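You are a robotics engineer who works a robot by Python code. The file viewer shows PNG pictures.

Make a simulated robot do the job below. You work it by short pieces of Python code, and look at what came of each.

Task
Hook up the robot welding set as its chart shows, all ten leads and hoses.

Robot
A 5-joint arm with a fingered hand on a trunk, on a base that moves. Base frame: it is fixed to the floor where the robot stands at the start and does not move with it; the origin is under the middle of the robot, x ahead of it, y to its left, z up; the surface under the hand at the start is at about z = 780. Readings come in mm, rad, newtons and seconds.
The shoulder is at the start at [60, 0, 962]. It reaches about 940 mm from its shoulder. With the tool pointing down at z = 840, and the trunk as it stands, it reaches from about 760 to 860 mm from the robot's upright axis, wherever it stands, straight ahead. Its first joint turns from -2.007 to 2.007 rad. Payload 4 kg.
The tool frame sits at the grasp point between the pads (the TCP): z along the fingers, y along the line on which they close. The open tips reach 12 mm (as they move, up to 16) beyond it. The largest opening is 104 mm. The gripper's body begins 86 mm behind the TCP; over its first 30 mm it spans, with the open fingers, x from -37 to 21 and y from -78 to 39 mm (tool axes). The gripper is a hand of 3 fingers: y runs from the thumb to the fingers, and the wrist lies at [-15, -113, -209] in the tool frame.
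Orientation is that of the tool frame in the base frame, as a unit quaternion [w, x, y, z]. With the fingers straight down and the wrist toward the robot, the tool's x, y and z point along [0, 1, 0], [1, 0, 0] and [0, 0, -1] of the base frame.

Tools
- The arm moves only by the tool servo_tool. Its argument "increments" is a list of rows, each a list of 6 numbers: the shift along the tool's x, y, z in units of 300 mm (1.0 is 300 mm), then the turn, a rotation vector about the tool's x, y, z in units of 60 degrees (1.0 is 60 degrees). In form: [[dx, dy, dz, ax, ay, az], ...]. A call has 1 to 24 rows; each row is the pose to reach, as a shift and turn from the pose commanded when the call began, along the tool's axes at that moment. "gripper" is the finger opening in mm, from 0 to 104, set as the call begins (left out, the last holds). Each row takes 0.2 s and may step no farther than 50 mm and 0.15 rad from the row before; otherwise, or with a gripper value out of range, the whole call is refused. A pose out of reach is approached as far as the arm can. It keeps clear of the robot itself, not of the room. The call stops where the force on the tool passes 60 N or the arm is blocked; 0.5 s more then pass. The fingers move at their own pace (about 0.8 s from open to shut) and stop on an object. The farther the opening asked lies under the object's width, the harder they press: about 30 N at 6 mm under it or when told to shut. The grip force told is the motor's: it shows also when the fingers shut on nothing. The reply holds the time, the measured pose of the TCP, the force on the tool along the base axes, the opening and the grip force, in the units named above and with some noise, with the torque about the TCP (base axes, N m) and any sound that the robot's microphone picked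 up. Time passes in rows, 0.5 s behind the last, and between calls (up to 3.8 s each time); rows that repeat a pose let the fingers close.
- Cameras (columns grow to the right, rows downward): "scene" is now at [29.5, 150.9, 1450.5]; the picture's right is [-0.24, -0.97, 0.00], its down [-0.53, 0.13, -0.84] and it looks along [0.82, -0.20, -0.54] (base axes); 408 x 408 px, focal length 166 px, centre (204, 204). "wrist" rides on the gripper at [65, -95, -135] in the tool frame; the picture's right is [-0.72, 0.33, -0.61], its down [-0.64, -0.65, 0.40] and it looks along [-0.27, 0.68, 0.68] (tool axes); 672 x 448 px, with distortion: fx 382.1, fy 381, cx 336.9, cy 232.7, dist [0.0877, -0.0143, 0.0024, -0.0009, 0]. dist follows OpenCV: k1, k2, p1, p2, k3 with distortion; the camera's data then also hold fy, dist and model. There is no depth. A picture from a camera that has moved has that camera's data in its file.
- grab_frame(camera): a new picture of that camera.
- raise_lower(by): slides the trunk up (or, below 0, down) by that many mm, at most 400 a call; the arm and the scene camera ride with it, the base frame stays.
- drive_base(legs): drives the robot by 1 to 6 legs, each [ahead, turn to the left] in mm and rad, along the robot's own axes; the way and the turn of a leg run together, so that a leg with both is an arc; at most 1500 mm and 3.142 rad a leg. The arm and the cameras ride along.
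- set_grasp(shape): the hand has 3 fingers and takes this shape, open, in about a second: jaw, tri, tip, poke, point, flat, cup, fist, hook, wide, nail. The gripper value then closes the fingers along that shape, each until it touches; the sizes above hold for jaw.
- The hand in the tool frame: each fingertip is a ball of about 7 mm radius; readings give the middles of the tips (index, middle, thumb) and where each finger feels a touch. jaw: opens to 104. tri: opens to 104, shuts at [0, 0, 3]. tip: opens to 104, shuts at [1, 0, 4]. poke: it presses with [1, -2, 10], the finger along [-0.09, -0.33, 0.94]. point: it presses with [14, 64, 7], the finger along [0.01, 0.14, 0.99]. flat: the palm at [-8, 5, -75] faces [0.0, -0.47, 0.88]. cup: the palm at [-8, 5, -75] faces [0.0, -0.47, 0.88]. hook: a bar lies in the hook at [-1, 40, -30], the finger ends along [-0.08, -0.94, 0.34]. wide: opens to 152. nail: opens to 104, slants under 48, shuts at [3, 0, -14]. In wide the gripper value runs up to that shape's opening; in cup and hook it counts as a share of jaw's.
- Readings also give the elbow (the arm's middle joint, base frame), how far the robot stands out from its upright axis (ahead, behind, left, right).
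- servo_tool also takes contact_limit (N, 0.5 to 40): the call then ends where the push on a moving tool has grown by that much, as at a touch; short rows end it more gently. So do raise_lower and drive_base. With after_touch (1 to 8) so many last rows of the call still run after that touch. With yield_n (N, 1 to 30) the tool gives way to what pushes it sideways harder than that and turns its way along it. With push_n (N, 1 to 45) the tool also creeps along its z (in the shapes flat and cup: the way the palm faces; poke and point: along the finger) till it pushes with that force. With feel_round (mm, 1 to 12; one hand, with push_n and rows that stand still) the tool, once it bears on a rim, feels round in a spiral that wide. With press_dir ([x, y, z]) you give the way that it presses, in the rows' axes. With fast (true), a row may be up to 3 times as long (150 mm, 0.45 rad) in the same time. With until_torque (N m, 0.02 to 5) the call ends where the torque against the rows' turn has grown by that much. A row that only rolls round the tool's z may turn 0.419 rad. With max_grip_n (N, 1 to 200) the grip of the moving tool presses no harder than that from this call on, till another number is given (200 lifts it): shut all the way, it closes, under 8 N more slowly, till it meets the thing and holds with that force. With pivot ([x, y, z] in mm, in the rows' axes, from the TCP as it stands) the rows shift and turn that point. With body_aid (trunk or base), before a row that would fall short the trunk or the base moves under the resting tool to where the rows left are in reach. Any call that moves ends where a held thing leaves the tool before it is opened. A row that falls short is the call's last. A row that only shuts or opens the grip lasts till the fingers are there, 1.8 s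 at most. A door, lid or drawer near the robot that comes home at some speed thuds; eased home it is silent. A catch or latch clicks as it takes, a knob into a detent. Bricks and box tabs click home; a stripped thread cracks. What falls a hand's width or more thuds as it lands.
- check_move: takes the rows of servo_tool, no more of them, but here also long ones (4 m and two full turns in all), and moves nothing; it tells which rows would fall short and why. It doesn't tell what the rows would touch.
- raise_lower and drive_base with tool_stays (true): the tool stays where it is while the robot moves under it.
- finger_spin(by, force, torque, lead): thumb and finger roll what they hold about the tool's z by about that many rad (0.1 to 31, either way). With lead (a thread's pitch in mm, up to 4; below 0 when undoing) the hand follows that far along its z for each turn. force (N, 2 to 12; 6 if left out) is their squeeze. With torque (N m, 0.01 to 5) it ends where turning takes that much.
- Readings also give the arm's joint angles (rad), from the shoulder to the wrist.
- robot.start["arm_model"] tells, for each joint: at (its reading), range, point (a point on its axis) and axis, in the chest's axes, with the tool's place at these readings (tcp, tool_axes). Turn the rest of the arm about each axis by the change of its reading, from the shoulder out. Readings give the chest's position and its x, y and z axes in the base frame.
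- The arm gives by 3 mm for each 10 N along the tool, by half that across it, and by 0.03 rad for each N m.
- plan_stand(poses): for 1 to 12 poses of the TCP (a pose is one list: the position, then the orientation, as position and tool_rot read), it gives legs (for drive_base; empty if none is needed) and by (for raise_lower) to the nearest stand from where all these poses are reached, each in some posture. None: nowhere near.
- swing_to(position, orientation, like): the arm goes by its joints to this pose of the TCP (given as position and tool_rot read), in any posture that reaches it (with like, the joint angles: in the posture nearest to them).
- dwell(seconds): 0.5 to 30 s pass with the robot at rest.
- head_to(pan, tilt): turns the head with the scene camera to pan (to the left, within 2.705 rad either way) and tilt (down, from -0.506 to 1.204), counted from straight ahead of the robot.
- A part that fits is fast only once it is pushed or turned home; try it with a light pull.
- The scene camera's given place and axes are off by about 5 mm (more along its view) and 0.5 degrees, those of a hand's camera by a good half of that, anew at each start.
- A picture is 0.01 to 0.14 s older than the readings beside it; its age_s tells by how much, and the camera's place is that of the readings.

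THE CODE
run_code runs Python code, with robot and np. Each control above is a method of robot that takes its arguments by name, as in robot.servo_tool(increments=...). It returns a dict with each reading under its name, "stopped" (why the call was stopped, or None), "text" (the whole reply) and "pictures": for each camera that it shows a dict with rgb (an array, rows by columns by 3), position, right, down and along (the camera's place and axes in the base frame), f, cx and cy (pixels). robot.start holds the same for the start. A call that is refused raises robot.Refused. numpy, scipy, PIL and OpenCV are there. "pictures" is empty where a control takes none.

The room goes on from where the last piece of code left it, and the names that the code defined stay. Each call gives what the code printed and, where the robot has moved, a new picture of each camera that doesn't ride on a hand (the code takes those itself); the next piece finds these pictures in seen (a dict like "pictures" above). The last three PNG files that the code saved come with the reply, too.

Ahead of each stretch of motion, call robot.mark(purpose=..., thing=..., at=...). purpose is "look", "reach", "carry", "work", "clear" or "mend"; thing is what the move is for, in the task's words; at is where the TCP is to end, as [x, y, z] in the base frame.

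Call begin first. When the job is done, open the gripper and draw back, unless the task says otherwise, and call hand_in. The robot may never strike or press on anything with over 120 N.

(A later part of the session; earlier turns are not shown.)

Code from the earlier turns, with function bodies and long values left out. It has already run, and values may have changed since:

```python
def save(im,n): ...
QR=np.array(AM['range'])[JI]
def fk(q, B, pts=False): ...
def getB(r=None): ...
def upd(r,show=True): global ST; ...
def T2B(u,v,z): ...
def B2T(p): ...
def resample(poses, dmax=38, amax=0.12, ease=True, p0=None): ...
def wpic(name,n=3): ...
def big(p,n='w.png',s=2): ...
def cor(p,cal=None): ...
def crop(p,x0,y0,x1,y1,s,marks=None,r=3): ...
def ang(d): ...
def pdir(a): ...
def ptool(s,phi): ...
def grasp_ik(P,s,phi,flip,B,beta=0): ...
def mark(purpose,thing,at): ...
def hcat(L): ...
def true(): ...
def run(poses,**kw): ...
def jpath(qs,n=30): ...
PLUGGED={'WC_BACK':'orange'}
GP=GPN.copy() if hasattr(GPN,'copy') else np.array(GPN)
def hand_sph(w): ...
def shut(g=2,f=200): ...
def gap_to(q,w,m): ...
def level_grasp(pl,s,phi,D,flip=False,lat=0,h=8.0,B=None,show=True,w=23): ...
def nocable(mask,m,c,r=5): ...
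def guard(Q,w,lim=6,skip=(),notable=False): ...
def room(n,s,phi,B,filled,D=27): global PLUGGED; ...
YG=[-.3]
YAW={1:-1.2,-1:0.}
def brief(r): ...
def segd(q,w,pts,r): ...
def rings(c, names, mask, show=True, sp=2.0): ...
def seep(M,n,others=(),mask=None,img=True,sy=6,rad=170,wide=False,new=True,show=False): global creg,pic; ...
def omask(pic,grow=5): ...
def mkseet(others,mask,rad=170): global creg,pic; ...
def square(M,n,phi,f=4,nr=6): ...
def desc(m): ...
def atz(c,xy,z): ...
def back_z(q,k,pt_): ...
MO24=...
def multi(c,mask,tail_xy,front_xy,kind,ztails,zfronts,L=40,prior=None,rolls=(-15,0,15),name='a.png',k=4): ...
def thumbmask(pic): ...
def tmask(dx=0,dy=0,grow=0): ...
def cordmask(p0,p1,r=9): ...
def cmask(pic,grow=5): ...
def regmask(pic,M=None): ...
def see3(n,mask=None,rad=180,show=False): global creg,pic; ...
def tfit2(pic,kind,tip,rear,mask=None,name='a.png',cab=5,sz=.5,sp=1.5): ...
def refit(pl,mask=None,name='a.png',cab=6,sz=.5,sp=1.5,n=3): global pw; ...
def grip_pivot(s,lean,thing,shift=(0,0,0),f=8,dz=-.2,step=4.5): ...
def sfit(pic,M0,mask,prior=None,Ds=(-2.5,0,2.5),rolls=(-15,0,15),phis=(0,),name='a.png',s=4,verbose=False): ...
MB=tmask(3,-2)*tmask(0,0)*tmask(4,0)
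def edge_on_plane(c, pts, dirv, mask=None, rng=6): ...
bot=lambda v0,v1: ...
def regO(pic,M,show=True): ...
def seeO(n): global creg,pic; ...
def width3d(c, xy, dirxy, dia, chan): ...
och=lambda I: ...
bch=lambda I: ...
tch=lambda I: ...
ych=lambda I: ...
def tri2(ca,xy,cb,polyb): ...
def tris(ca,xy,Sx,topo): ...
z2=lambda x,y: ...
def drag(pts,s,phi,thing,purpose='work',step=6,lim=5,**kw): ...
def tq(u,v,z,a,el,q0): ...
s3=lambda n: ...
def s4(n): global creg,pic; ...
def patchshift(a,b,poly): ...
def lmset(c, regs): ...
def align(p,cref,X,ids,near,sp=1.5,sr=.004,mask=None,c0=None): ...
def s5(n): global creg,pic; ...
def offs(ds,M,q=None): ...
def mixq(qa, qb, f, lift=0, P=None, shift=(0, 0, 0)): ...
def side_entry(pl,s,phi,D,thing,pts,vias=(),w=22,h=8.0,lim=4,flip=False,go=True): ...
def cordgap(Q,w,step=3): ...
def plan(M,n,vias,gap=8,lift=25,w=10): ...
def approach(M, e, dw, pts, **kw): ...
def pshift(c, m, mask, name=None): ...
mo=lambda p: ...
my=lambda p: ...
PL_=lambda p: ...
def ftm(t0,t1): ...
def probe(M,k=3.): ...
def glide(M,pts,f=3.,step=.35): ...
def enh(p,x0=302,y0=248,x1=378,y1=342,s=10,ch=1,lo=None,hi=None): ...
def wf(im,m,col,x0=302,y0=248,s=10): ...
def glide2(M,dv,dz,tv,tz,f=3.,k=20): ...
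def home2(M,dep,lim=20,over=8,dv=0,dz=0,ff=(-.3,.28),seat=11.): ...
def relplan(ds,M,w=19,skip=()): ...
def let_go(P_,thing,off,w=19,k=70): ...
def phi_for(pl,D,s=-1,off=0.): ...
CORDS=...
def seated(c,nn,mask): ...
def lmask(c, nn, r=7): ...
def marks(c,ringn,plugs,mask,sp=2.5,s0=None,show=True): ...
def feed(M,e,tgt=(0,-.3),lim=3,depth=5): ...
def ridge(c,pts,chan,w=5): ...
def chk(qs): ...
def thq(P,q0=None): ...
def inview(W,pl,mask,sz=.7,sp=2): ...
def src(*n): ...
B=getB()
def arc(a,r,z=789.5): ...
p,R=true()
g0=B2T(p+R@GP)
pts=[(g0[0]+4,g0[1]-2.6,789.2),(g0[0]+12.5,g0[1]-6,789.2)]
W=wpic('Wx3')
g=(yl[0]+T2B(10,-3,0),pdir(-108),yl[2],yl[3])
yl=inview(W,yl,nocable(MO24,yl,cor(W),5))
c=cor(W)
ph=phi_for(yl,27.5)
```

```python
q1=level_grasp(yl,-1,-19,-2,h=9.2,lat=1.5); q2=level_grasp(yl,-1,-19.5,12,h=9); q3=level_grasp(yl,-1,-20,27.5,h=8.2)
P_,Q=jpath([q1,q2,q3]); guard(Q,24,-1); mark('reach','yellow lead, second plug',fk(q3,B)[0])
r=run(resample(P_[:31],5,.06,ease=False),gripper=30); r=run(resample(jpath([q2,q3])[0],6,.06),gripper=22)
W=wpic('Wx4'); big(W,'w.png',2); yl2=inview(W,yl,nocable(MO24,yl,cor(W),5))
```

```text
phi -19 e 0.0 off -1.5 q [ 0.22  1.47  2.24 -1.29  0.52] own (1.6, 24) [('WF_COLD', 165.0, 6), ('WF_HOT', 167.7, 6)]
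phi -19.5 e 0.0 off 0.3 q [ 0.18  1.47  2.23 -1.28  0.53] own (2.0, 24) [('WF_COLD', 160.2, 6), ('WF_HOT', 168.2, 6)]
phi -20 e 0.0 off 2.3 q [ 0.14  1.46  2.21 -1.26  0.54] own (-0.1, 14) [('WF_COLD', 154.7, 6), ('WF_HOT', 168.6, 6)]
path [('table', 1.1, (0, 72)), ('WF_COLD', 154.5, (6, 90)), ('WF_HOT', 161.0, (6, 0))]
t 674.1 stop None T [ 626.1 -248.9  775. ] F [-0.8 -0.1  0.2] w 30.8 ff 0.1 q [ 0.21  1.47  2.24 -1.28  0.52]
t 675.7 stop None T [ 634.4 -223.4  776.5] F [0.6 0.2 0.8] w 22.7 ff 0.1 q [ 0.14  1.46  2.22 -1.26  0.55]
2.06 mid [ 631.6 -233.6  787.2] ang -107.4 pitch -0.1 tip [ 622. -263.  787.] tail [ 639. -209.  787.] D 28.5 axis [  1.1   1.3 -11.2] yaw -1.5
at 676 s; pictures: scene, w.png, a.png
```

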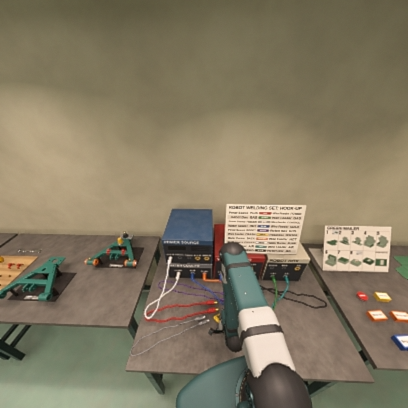

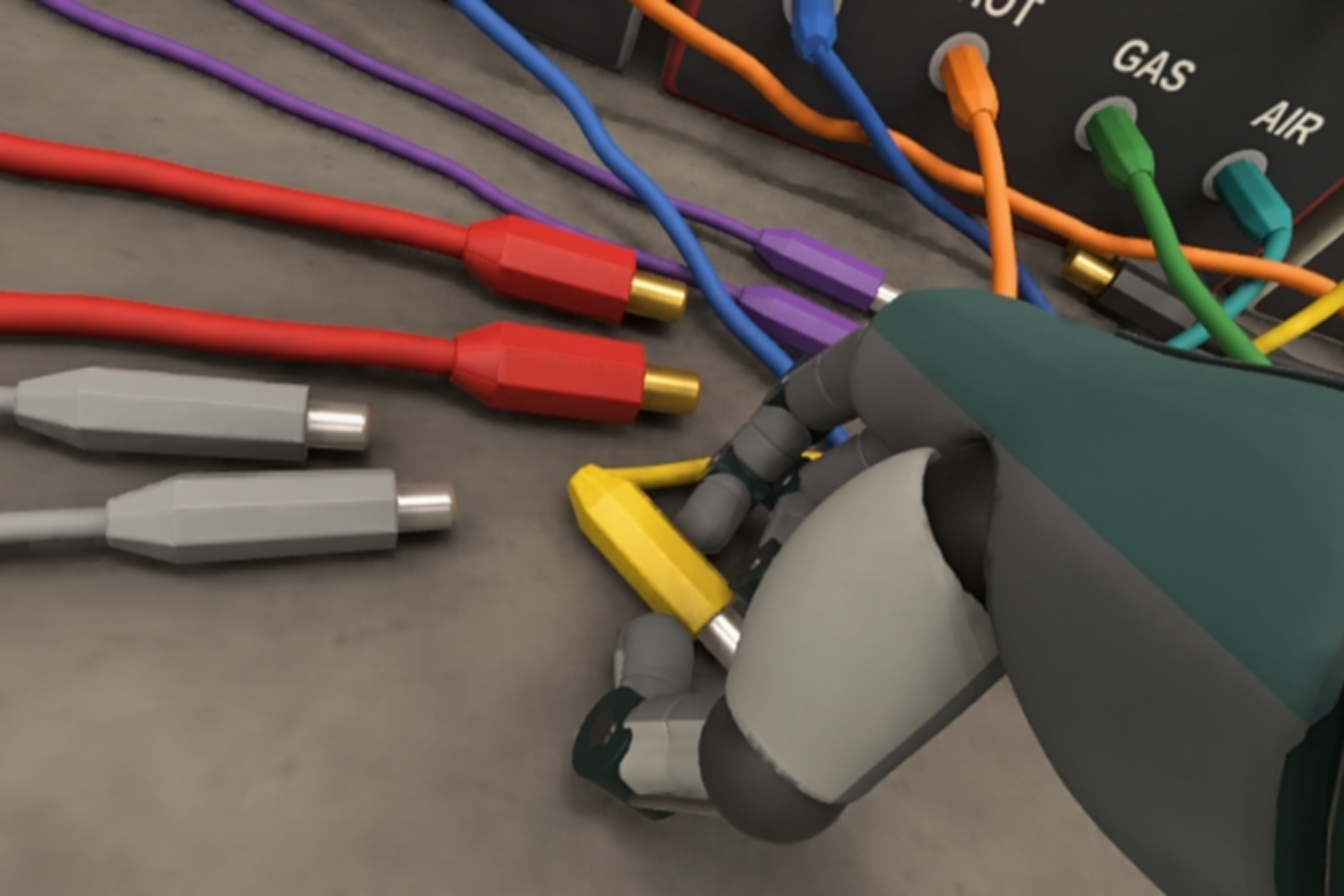

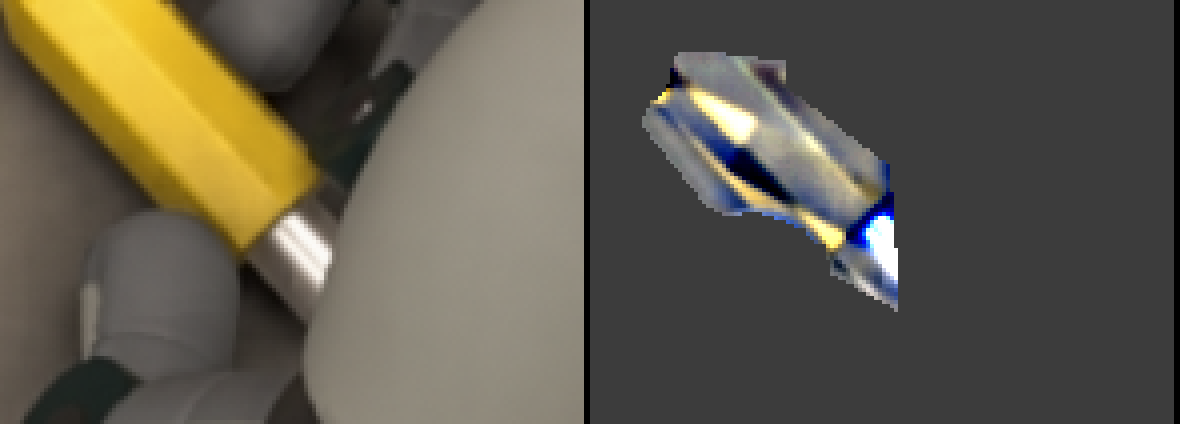

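```python
yl=tfit2(W,'ctl',(748,662),(580,475),mask=MO24); yl=inview(W,yl,nocable(MO24,yl,cor(W),5))
c=cor(W)
for xy in [(620,475),(660,475),(700,470),(812,456)]: print(xy,[np.array(atz(c,xy,z)).tolist() for z in (786,792,798)])
p,R=true(); H=hand_sph(22); print(B2T(H[[0,2,14,24,27],:3]@R.T+p).round(0))
```

```text
1.01 mid [ 640.5 -217.8  788.7] ang -129.5 pitch -0.5 tip [ 621. -242.  788.] tail [ 657. -198.  789.]
0.99 mid [ 639.9 -217.7  789.7] ang -129.9 pitch 0.3 tip [ 620. -242.  790.] tail [ 657. -198.  790.] D 9.5 axis [  1.5   0.4 -13.7] yaw -23.2
(620, 475) [[663.0, -208.0, 786.0], [658.0, -206.0, 792.0], [653.0, -205.0, 798.0]]
(660, 475) [[667.0, -218.0, 786.0], [662.0, -216.0, 792.0], [657.0, -215.0, 798.0]]
(700, 470) [[672.0, -229.0, 786.0], [667.0, -227.0, 792.0], [662.0, -225.0, 798.0]]
(812, 456) [[689.0, -262.0, 786.0], [683.0, -259.0, 792.0], [677.0, -255.0, 798.0]]
[[ 650. -230.  790.]
 [ 662. -233.  798.]
 [ 629. -243.  806.]
 [ 615. -220.  791.]
 [ 595. -219.  799.]]
at 676 s; pictures: a.png
```

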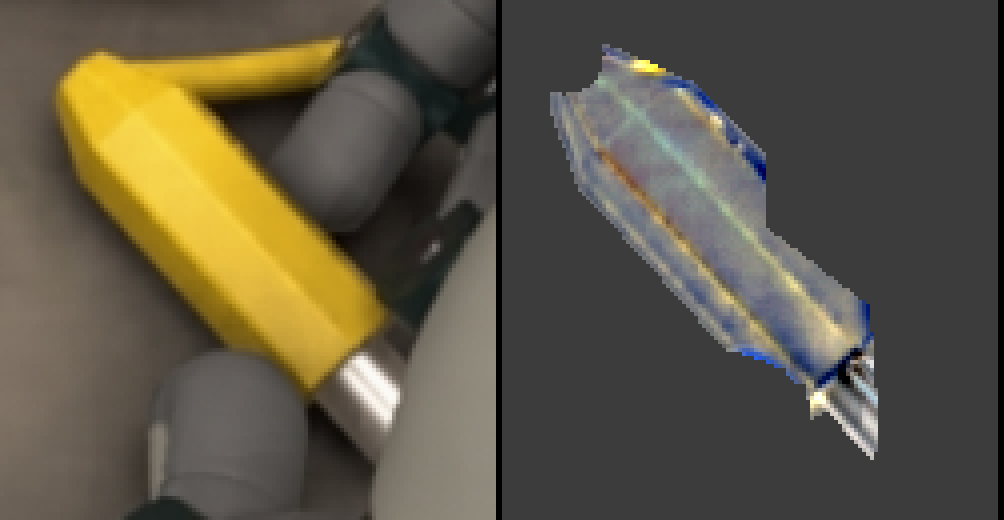

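```python
print(QR.round(2),YAW,YG)
for s_ in (1,-1):
    for ph in (15,22,28,35,42): print(s_,ph,room('RB_SENSOR',s_,ph,B,list(PLUGGED),27))
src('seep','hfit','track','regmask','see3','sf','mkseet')
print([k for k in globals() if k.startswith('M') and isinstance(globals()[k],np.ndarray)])
print({k:v for k,v in CORDS.items()})
```

```text
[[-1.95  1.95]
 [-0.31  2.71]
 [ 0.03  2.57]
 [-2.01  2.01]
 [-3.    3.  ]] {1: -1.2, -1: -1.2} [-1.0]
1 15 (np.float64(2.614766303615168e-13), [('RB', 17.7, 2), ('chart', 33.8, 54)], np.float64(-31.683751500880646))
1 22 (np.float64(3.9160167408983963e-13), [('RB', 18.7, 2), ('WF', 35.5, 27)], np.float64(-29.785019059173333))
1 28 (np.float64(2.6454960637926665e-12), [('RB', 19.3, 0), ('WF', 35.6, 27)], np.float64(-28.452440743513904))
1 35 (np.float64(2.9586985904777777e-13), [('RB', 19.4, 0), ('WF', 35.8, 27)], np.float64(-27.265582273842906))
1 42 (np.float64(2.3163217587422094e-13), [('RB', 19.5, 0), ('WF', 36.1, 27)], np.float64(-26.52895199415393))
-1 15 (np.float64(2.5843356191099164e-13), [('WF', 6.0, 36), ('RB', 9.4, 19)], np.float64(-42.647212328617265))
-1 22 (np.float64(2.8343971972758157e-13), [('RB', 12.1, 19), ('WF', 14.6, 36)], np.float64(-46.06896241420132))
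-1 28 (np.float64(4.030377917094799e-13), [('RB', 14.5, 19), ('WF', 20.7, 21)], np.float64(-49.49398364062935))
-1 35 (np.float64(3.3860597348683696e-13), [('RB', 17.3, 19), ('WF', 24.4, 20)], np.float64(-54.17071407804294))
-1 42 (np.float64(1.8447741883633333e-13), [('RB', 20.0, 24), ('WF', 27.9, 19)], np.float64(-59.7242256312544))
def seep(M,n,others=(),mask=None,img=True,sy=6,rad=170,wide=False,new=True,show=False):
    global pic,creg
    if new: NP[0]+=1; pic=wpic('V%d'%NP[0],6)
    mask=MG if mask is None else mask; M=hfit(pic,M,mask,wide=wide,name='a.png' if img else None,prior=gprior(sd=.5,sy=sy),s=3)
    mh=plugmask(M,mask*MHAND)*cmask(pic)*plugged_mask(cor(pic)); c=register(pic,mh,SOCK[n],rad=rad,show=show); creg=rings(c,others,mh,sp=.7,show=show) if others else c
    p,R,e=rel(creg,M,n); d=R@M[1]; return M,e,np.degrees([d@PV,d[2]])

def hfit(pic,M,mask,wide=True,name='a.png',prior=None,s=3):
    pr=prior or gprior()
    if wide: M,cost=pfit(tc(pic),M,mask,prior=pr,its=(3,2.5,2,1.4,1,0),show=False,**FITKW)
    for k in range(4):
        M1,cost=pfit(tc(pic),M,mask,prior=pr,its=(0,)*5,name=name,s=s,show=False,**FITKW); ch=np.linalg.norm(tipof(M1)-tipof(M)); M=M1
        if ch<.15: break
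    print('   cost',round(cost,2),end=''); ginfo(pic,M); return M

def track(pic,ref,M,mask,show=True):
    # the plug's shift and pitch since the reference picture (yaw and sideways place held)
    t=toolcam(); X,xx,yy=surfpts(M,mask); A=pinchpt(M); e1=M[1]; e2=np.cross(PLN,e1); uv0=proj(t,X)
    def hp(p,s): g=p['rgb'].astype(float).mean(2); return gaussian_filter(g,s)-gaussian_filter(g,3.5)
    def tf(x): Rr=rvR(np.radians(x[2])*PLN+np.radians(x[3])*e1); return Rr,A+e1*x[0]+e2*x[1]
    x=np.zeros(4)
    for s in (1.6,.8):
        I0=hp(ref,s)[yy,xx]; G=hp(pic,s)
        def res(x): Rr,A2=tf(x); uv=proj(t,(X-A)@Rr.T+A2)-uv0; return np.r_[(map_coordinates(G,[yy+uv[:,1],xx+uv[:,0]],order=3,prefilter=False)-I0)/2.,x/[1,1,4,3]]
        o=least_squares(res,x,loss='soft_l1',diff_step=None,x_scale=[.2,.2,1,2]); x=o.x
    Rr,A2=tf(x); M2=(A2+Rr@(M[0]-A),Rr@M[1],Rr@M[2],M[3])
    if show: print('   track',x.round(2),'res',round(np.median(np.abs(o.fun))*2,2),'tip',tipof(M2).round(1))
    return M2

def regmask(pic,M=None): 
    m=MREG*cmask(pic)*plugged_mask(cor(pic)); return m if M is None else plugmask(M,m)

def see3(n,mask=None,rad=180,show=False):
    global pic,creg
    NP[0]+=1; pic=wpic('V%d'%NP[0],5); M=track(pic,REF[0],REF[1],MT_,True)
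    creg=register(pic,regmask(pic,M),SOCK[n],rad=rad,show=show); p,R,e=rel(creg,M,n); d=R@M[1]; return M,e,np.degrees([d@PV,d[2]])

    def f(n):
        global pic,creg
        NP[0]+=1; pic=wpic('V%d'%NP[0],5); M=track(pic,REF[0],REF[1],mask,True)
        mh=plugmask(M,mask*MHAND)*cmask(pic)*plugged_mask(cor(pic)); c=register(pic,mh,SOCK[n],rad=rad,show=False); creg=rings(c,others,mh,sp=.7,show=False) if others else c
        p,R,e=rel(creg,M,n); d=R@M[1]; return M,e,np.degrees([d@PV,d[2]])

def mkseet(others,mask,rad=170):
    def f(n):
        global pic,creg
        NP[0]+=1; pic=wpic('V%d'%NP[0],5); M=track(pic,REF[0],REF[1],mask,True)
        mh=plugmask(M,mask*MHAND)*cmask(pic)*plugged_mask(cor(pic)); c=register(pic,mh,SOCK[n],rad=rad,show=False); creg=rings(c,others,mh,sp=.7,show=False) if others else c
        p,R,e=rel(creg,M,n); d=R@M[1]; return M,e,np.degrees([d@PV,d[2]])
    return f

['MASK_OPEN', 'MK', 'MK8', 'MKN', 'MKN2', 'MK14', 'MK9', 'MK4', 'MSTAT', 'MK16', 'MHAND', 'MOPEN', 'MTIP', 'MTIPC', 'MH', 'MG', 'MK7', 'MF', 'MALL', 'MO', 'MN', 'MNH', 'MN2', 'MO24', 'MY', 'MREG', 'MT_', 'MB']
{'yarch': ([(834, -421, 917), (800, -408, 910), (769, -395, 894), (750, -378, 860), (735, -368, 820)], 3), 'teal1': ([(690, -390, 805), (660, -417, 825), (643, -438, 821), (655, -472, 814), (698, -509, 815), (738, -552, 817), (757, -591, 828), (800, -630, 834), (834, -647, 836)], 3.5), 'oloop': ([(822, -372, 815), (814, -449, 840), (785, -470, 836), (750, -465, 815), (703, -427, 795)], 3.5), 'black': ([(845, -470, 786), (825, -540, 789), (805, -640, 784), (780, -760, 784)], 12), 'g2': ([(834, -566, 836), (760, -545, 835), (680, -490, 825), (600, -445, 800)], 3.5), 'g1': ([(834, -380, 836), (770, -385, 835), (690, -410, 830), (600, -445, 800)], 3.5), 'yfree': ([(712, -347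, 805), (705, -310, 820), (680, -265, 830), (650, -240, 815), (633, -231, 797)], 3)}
at 676 s; pictures: none, as the robot has not moved
```

```python
def tipq(I,ph,w,z=789.2,k=0):
    # posture with the index tip (k=0) or the thumb tip (k=24) over table point I
    P=T2B(I[0],I[1],z)
    for it in range(3):
        q=grasp_ik(P,-1,ph,False,B)[0]; p,R=fk(q,B); t=p+R@hand_sph(w)[k,:3]; dl=T2B(I[0],I[1],0)-t; dl[2]=0; P=P+dl
    return q
Is=[(638,-244),(624,-253),(607,-250),(593,-236),(586,-216),(586,-203)]
qs=[tipq(I,-20,22) for I in Is]; chk(qs); P_,Q=jpath(qs); guard(Q,22,-1)
mark('mend','yellow lead, second plug: turn it in line with its cord',fk(qs[-1],B)[0])
r=run(resample(P_,8,.06),gripper=22)
W=wpic('Wx5'); big(W,'w.png',2)
```

```text
every row is in reach
fingertips at the last pose, as now bent (base frame): [[620.0, -35.0, 788.0], [600.0, -59.0, 815.0], [583.0, -40.0, 789.0]]
path [('table', 1.2, (0, 40)), ('WF_COLD', 156.7, (6, 0)), ('WF_HOT', 170.5, (6, 0))]
t 678.4 stop None T [ 575.7 -228.5  775. ] F [ 1.   0.2 -0.8] w 22.7 ff 0.0 q [ 0.13  1.56  2.3  -1.45  0.54]
    out of reach, approached as far as the arm can: row 11 (row 11: the arm can't take that pose from this posture; short by 11.0 mm and 0.017 rad)
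at 678 s; pictures: scene, w.png
```

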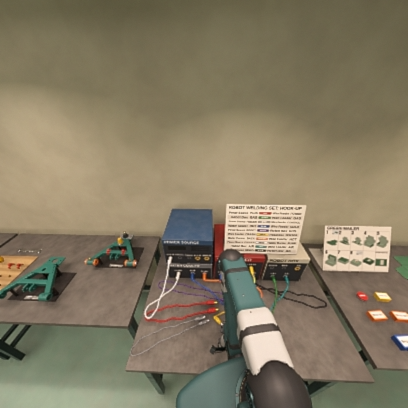

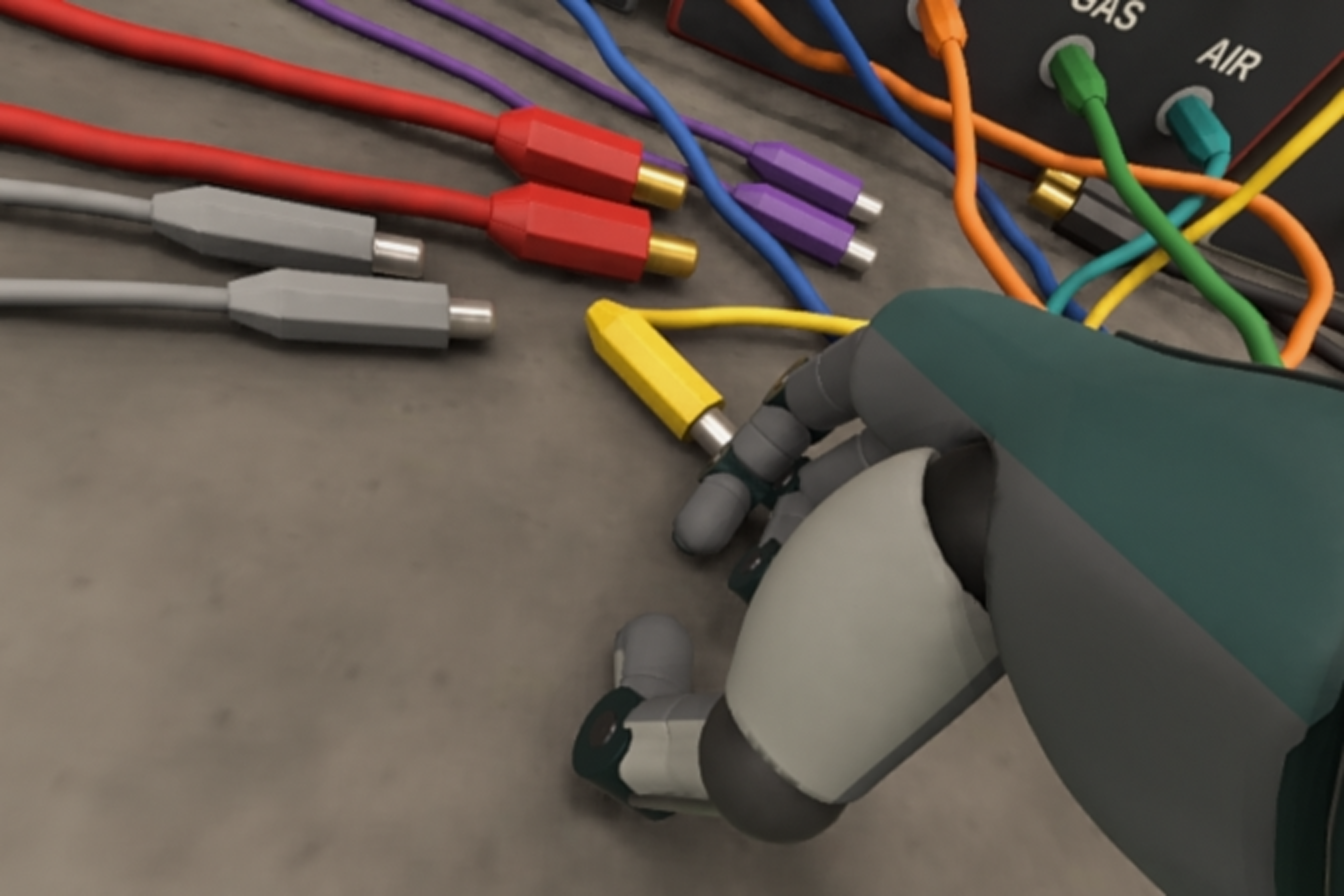

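```python
B=getB(); print(B)
yl=tfit2(W,'ctl',(728,448),(598,308),mask=MO24); yl=inview(W,yl,nocable(MO24,yl,cor(W),5))
c=cor(W)
for xy in [(650,318),(700,318),(760,316),(810,321),(860,326)]: print(xy,[np.array(atz(c,xy,z)).tolist() for z in (786,792,798)])
gr1=tfit2(W,'ctl',(490,319),(230,297),mask=MO24); gr2=tfit2(W,'ctl',(422,258),(153,208),mask=MO24)
qg=level_grasp(yl,-1,-22,9,w=22)
```

```text
[ 330.95  -237.75     0.562 1291.   ]
0.84 mid [ 641.7 -216.6  788.3] ang -130.4 pitch -0.6 tip [ 621. -240.  788.] tail [ 659. -197.  789.]
0.84 mid [ 641.7 -216.6  788.4] ang -130.3 pitch -0.6 tip [ 621. -240.  788.] tail [ 658. -197.  789.] D -33.7 axis [-14.7  37.7 -20.1] yaw -24.3
(650, 318) [[667.0, -213.0, 786.0], [659.0, -212.0, 792.0], [651.0, -211.0, 798.0]]
(700, 318) [[675.0, -229.0, 786.0], [666.0, -227.0, 792.0], [658.0, -225.0, 798.0]]
(760, 316) [[686.0, -249.0, 786.0], [677.0, -246.0, 792.0], [669.0, -244.0, 798.0]]
(810, 321) [[692.0, -267.0, 786.0], [684.0, -264.0, 792.0], [675.0, -260.0, 798.0]]
(860, 326) [[699.0, -286.0, 786.0], [690.0, -282.0, 792.0], [681.0, -278.0, 798.0]]
0.46 mid [ 629.6 -140.8  788.3] ang -68.1 pitch -0.4 tip [ 641. -170.  788.] tail [ 620. -117.  788.]
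0.87 mid [ 647.9 -116.2  787.8] ang -69.5 pitch -4.0 tip [ 659. -145.  786.] tail [639. -92. 790.]
phi -22 e 0.0 off 22.2 q [ 0.14  1.48  2.21 -1.28  0.59] own (0.2, 24) [('WF_COLD', 154.5, 6), ('WF_HOT', 167.5, 6)]
at 678 s; pictures: a.png
```

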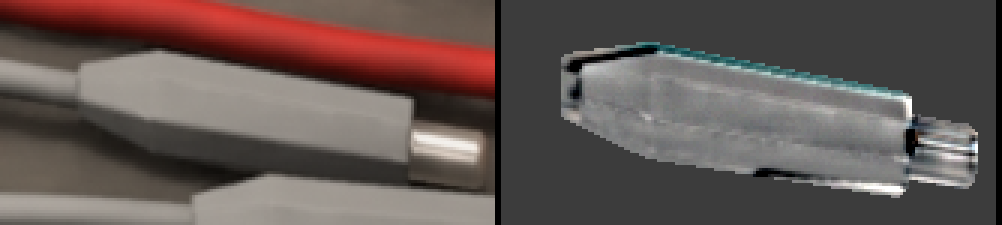

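```python
qa=grasp_ik(T2B(592,-246,803),-1,-21,False,B)[0]; qb=level_grasp(yl,-1,-22,-1,h=15,w=23); qc=level_grasp(yl,-1,-22,10.5,h=8.3,w=23)
P_,Q=jpath([qa,qb,qc]); guard(Q,23,-1); print(min(gap_to(q,23,yl) for q in Q[::3]))
mark('reach','yellow lead, second plug',fk(qc,B)[0]); r=run(resample(P_,9,.06),gripper=23)
r=shut(2,8); W=wpic('Wx6'); big(W,'w.png',2); y3=inview(W,yl,nocable(MB,yl,cor(W),5))
```

```text
phi -22 e 0.0 off 21.0 q [ 0.16  1.47  2.24 -1.3   0.59] own (3.6, 0) [('WF_COLD', 160.4, 6), ('WF_HOT', 170.2, 6)]
phi -22 e 0.0 off 22.3 q [ 0.14  1.47  2.21 -1.28  0.59] own (0.6, 24) [('WF_COLD', 153.2, 6), ('WF_HOT', 166.8, 6)]
path [('table', 0.8, (0, 90)), ('WF_COLD', 153.2, (6, 90)), ('WF_HOT', 166.8, (6, 89))]
(0.5, 24)
t 681.0 stop None T [ 634.5 -222.5  775.1] F [ 0.  -0.3  0.4] w 23.0 ff 0.1 q [ 0.14  1.47  2.22 -1.28  0.59]
t 682.3 stop None T [ 634.5 -222.7  775.1] F [ 1.1 -0.3  0.5] w 12.3 ff 5.7 q [ 0.14  1.47  2.22 -1.28  0.59]
    touch: [[6.1, 6.9, -12.4], -, [1.5, -10.2, -16.0]]
0.9 mid [ 638.3 -217.6  789.9] ang -125.1 pitch -2.8 tip [ 620. -243.  788.] tail [ 653. -196.  791.] D 10.8 axis [  2.6  -2.1 -13.9] yaw -16.6
at 682 s; pictures: scene, w.png, a.png
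```

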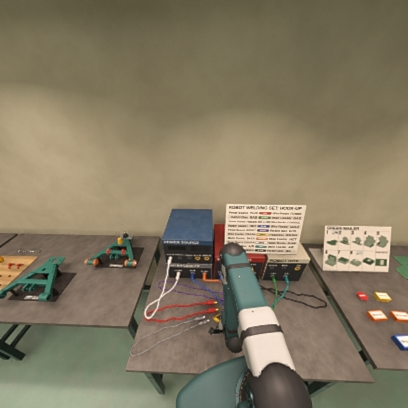

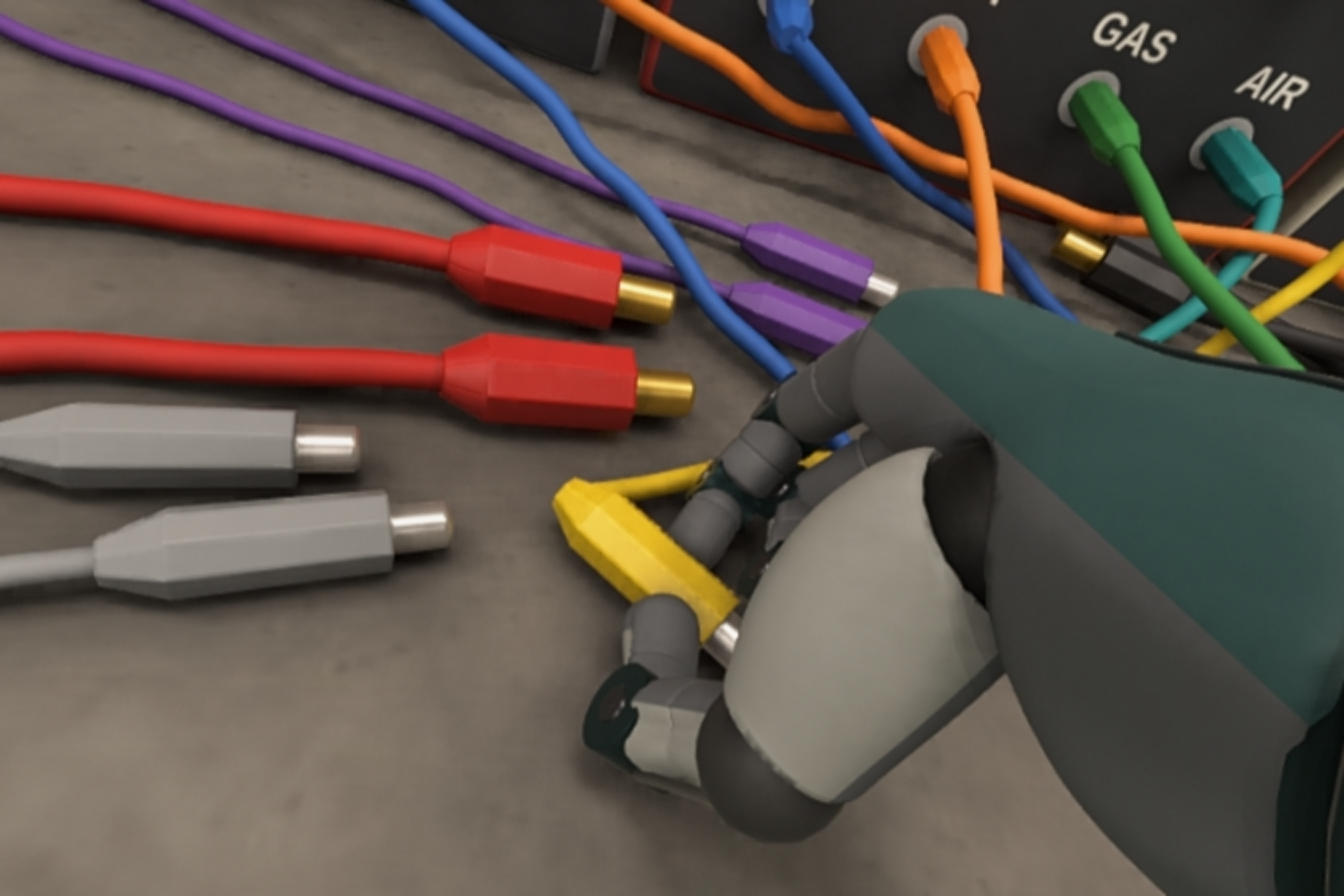

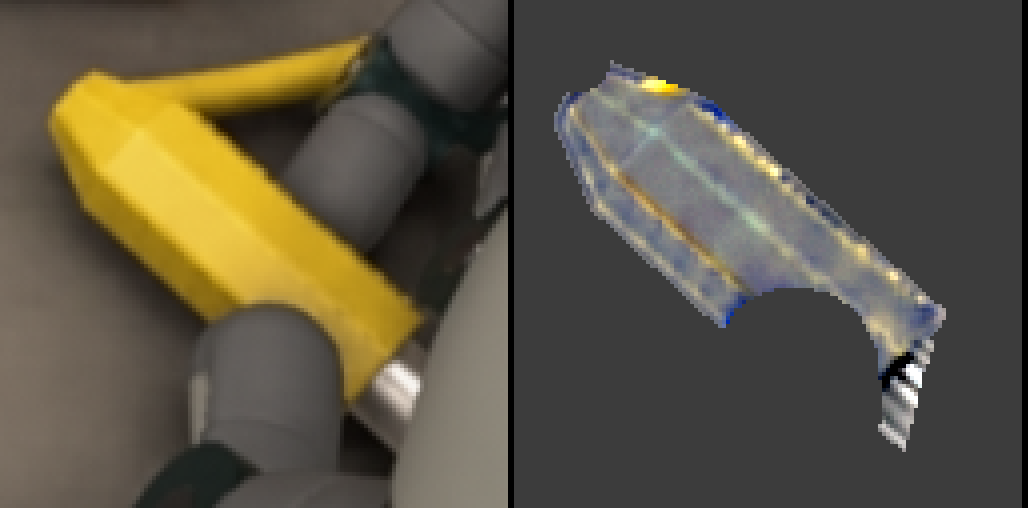

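```python
r=drag([(618,-245,788.3),(600,-267,788.0)],-1,[-13,-3],'yellow lead, second plug',purpose='mend',step=9,lim=None,g=-1)
W=wpic('Wx7'); p,R=true()
r=upd(robot.servo_tool(increments=[[0]*6]*2,gripper=20,max_grip_n=200),False); brief(r)
W2=wpic('Wx8'); save(hcat([crop(W,180,150,480,400,2),crop(W2,180,150,480,400,2)]),'w.png')
```

```text
path [('table', 0.0, (0, 60)), ('WF_COLD', 158.4, (6, 0)), ('WF_HOT', 171.7, (6, 0))]
t 684.3 stop None T [ 600.9 -267.4  773.4] F [0.2 0.4 0.6] w 8.7 ff 7.9 q [ 0.23  1.44  2.29 -1.24  0.09]
    touch: [[3.3, 6.0, -14.2], -, [2.5, -10.6, -13.1]]
t 685.8 stop None T [ 600.8 -267.6  773. ] F [-0.3 -0.3 -0.4] w 20.2 ff 0.0 q [ 0.23  1.44  2.29 -1.23  0.09]
at 686 s; pictures: scene, w.png
```

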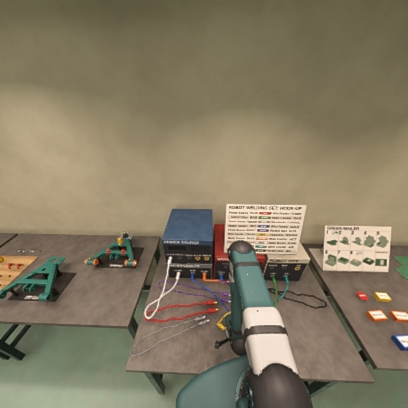

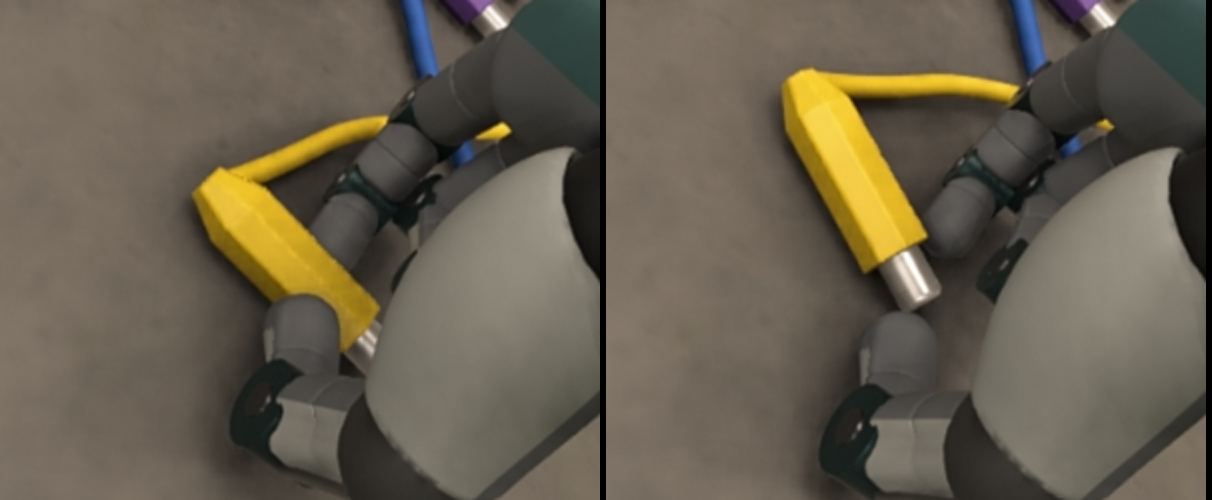

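```python
W=W2; f_=lambda x,y:(360+x-606,300+y)
yl=tfit2(W,'ctl',f_(922,302),f_(800,76),mask=MO24); yl=inview(W,yl,nocable(MO24,yl,cor(W),5))
c=cor(W)
for xy in [f_(840,85),f_(890,87),f_(950,84),f_(1015,95),f_(1105,124)]: print(xy,[np.array(atz(c,xy,z)).tolist() for z in (786,792,798,804)], width3d(c,xy,(1,0),5.0,ych))
big(W,'w.png',2)
```

```text
0.83 mid [ 611.1 -237.8  788.8] ang -120.8 pitch 0.7 tip [ 595. -265.  789.] tail [ 624. -215.  788.]
0.78 mid [ 610.1 -237.4  790.3] ang -121.4 pitch 1.6 tip [ 594. -264.  791.] tail [ 624. -215.  790.] D -9.6 axis [  5.6  -6.  -17.7] yaw -29.1
(594, 385) [[634.0, -224.0, 786.0], [628.0, -223.0, 792.0], [622.0, -223.0, 798.0], [616.0, -222.0, 804.0]] (array([ 566., -216.,  852.]), np.float64(21.0))
(644, 387) [[645.0, -235.0, 786.0], [638.0, -234.0, 792.0], [632.0, -232.0, 798.0], [625.0, -231.0, 804.0]] (array([ 610., -228.,  819.]), np.float64(13.0))
(704, 384) [[662.0, -249.0, 786.0], [654.0, -247.0, 792.0], [647.0, -245.0, 798.0], [640.0, -243.0, 804.0]] (array([ 624., -239.,  817.]), np.float64(11.9))
(769, 395) [[677.0, -269.0, 786.0], [669.0, -266.0, 792.0], [661.0, -263.0, 798.0], [653.0, -260.0, 804.0]] (array([ 632., -253.,  820.]), np.float64(11.4))
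(859, 424) [[697.0, -302.0, 786.0], [688.0, -298.0, 792.0], [679.0, -294.0, 798.0], [670.0, -289.0, 804.0]] (array([ 709., -308.,  778.]), np.float64(7.3))
at 686 s; pictures: a.png, w.png
```

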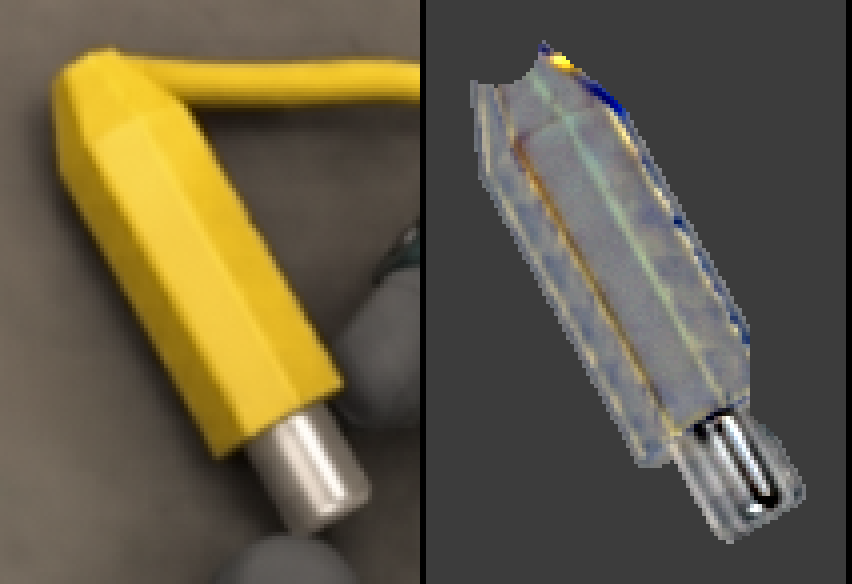

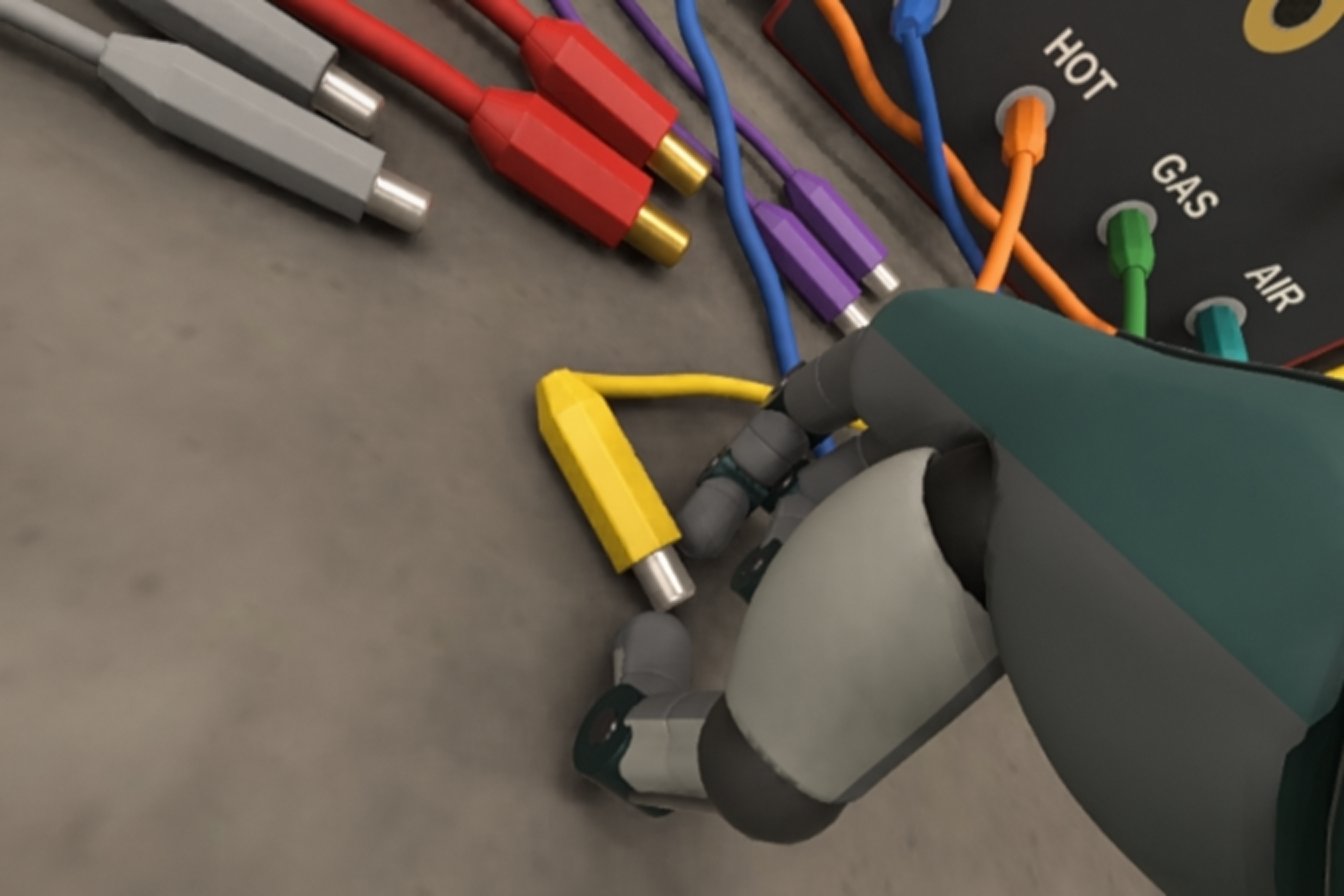

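```python
yl=tfit2(W,'ctl',f_(922,302),f_(800,76),mask=MO24,name=None)
yc=[(624,-215,788.5),(629,-223,791),(636,-233,794),(648,-245,797),(660,-262,799),(678,-293,799)]
for ph in (-22,-26,-30,-34):
    for D_ in (16,19,22,25):
        q=level_grasp(yl,-1,ph,D_,w=19,show=False); p,R=fk(q,B); print(ph,D_,round(ang(R@ptool(-1,ph)[0])+120.8,1),segd(q,19,yc,2.5),gap_to(q,19,yl))
for D_ in (16,18,20,22):
    print(D_,[ (ph,room('RB_SENSOR',-1,ph,B,list(PLUGGED),D_)[1]) for ph in (28,34,40)])
```

```text
0.83 mid [ 611.1 -237.8  788.8] ang -120.8 pitch 0.7 tip [ 595. -265.  789.] tail [ 624. -215.  788.]
-22 16 10.3 (1.8, 2) (-0.2, 24)
-22 19 10.7 (-1.3, 2) (-0.3, 24)
-22 22 11.2 (-4.4, 2) (-0.4, 14)
-22 25 11.6 (-7.5, 2) (-0.4, 24)
-26 16 6.3 (4.1, 2) (-0.1, 24)
-26 19 6.8 (1.0, 2) (-1.3, 14)
-26 22 7.2 (-2.1, 2) (-1.9, 14)
-26 25 7.7 (-5.2, 2) (-2.0, 14)
-30 16 2.8 (6.4, 2) (-0.9, 14)
-30 19 3.3 (3.2, 2) (-2.4, 14)
-30 22 3.7 (0.1, 2) (-3.4, 14)
-30 25 4.1 (-3.0, 2) (-3.7, 14)
-34 16 -0.3 (8.4, 2) (-2.3, 14)
-34 19 0.1 (5.3, 2) (-3.5, 14)
-34 22 0.6 (2.1, 2) (-4.8, 14)
-34 25 1.0 (-1.0, 2) (-5.4, 14)
16 [(28, [('RB', 3.5, 19), ('WF', 10.2, 21)]), (34, [('RB', 5.9, 19), ('WF', 14.3, 21)]), (40, [('RB', 8.3, 19), ('WF', 17.5, 20)])]
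18 [(28, [('RB', 5.5, 19), ('WF', 12.1, 21)]), (34, [('RB', 7.9, 19), ('WF', 16.0, 20)]), (40, [('RB', 10.3, 19), ('WF', 19.2, 20)])]
20 [(28, [('RB', 7.5, 19), ('WF', 14.0, 21)]), (34, [('RB', 9.9, 19), ('WF', 17.7, 20)]), (40, [('RB', 12.3, 19), ('WF', 20.9, 20)])]
22 [(28, [('RB', 9.5, 19), ('WF', 15.9, 21)]), (34, [('RB', 11.9, 19), ('WF', 19.4, 20)]), (40, [('RB', 14.3, 19), ('WF', 22.7, 20)])]
at 686 s; pictures: none, as the robot has not moved
```

```python
q1=level_grasp(yl,-1,-20,-9,h=10.5,w=21,lat=.5); q2=level_grasp(yl,-1,-27,2,h=11,w=21,lat=-.3); q3=level_grasp(yl,-1,-28,16,h=10.8,w=21,lat=-.6); q4=level_grasp(yl,-1,-28,20.5,h=8.4,w=21,lat=-.6)
chk([q1,q2,q3,q4]); P_,Q=jpath([q1,q2,q3,q4]); guard(Q,21,-1); print([gap_to(q,21,yl) for q in Q[::10]])
mark('reach','yellow lead, second plug',fk(q4,B)[0]); r=run(resample(P_,5,.09))
W=wpic('Wx9'); big(W,'w.png',2); y3=inview(W,yl,nocable(MO24,yl,cor(W),5))
```

```text
phi -20 e 0.0 off 8.3 q [ 0.25  1.53  2.29 -1.39  0.54] own (3.8, 24) [('WF_HOT', 195.0, 6), ('WF_COLD', 196.2, 6)]
phi -27 e 0.0 off 3.2 q [ 0.23  1.57  2.26 -1.47  0.7 ] own (1.8, 24) [('WF_COLD', 193.9, 6), ('WF_HOT', 193.9, 6)]
phi -28 e 0.0 off 4.5 q [ 0.19  1.56  2.25 -1.46  0.72] own (0.8, 14) [('WF_COLD', 185.1, 6), ('WF_HOT', 189.2, 6)]
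phi -28 e 0.0 off 5.2 q [ 0.18  1.56  2.24 -1.45  0.72] own (-2.5, 14) [('WF_COLD', 182.4, 6), ('WF_HOT', 187.8, 6)]
every row is in reach
fingertips at the last pose, as now bent (base frame): [[671.0, -66.0, 789.0], [646.0, -88.0, 814.0], [636.0, -60.0, 790.0]]
path [('table', 0.3, (0, 0)), ('WF_COLD', 182.4, (6, 120)), ('WF_HOT', 187.8, (6, 120))]
[(1.1, 24), (1.1, 24), (1.1, 24), (1.2, 24), (1.6, 24), (2.2, 24), (3.0, 24), (4.0, 24), (4.4, 0), (2.9, 0), (1.8, 24), (1.5, 24), (-2.5, 14)]
t 689.1 stop None T [ 614.1 -234.4  775.5] F [0.9 0.  0.8] w 20.2 ff 0.0 q [ 0.18  1.56  2.24 -1.45  0.72]
    touch: [-, [-12.1, -1.1, -24.5], -]
1.98 mid [ 614.6 -240.   787.3] ang -114.7 pitch -0.3 tip [ 602. -268.  787.] tail [ 625. -216.  787.] D 21.0 axis [  1.3   2.8 -12.1] yaw 0.9
at 689 s; pictures: scene, w.png, a.png
```

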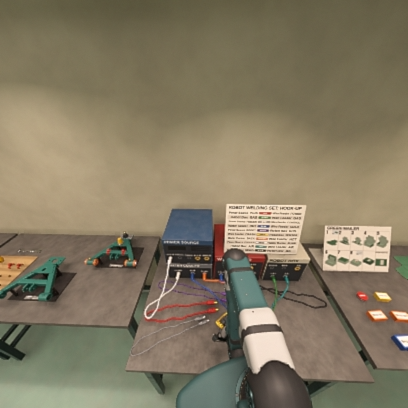

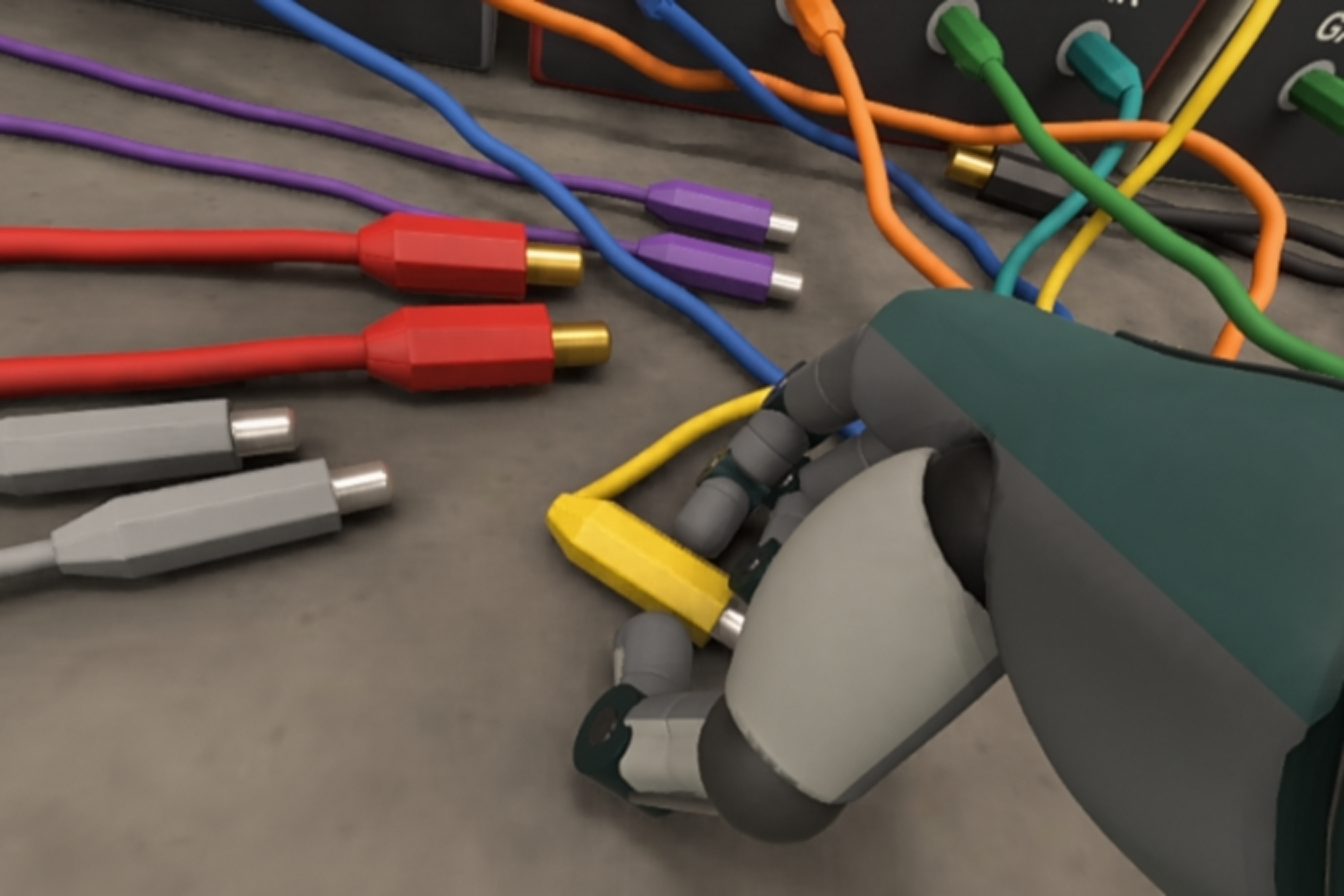

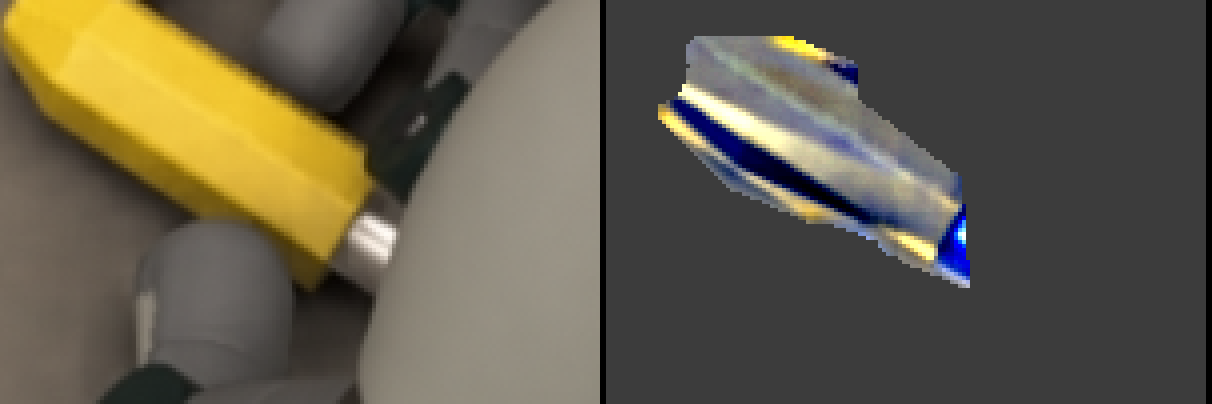

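```python
yl=tfit2(W,'ctl',(760,638),(552,508),mask=MO24); yl=inview(W,yl,nocable(MO24,yl,cor(W),5))
c=cor(W)
for xy in [(600,490),(650,458),(700,424),(765,398)]: print(xy,[np.array(atz(c,xy,z)).tolist() for z in (786,792,798,804)])
p,R=true(); print(B2T(p+R@np.array([-12.1,-1.1,-24.5])))
```

```text
0.79 mid [ 618.9 -230.5  787.8] ang -127.0 pitch -0.6 tip [ 600. -256.  787.] tail [ 635. -210.  788.]
0.79 mid [ 618.9 -230.5  787.8] ang -127.0 pitch -0.6 tip [ 600. -256.  788.] tail [ 635. -210.  788.] D 10.0 axis [  1.2   0.7 -12.7] yaw -11.3
(600, 490) [[643.0, -221.0, 786.0], [638.0, -220.0, 792.0], [633.0, -219.0, 798.0], [628.0, -218.0, 804.0]]
(650, 458) [[655.0, -234.0, 786.0], [649.0, -233.0, 792.0], [644.0, -231.0, 798.0], [638.0, -230.0, 804.0]]
(700, 424) [[669.0, -250.0, 786.0], [663.0, -248.0, 792.0], [657.0, -245.0, 798.0], [651.0, -243.0, 804.0]]
(765, 398) [[682.0, -272.0, 786.0], [675.0, -269.0, 792.0], [669.0, -265.0, 798.0], [662.0, -262.0, 804.0]]
[ 603.846 -253.311  791.842]
at 689 s; pictures: a.png
```

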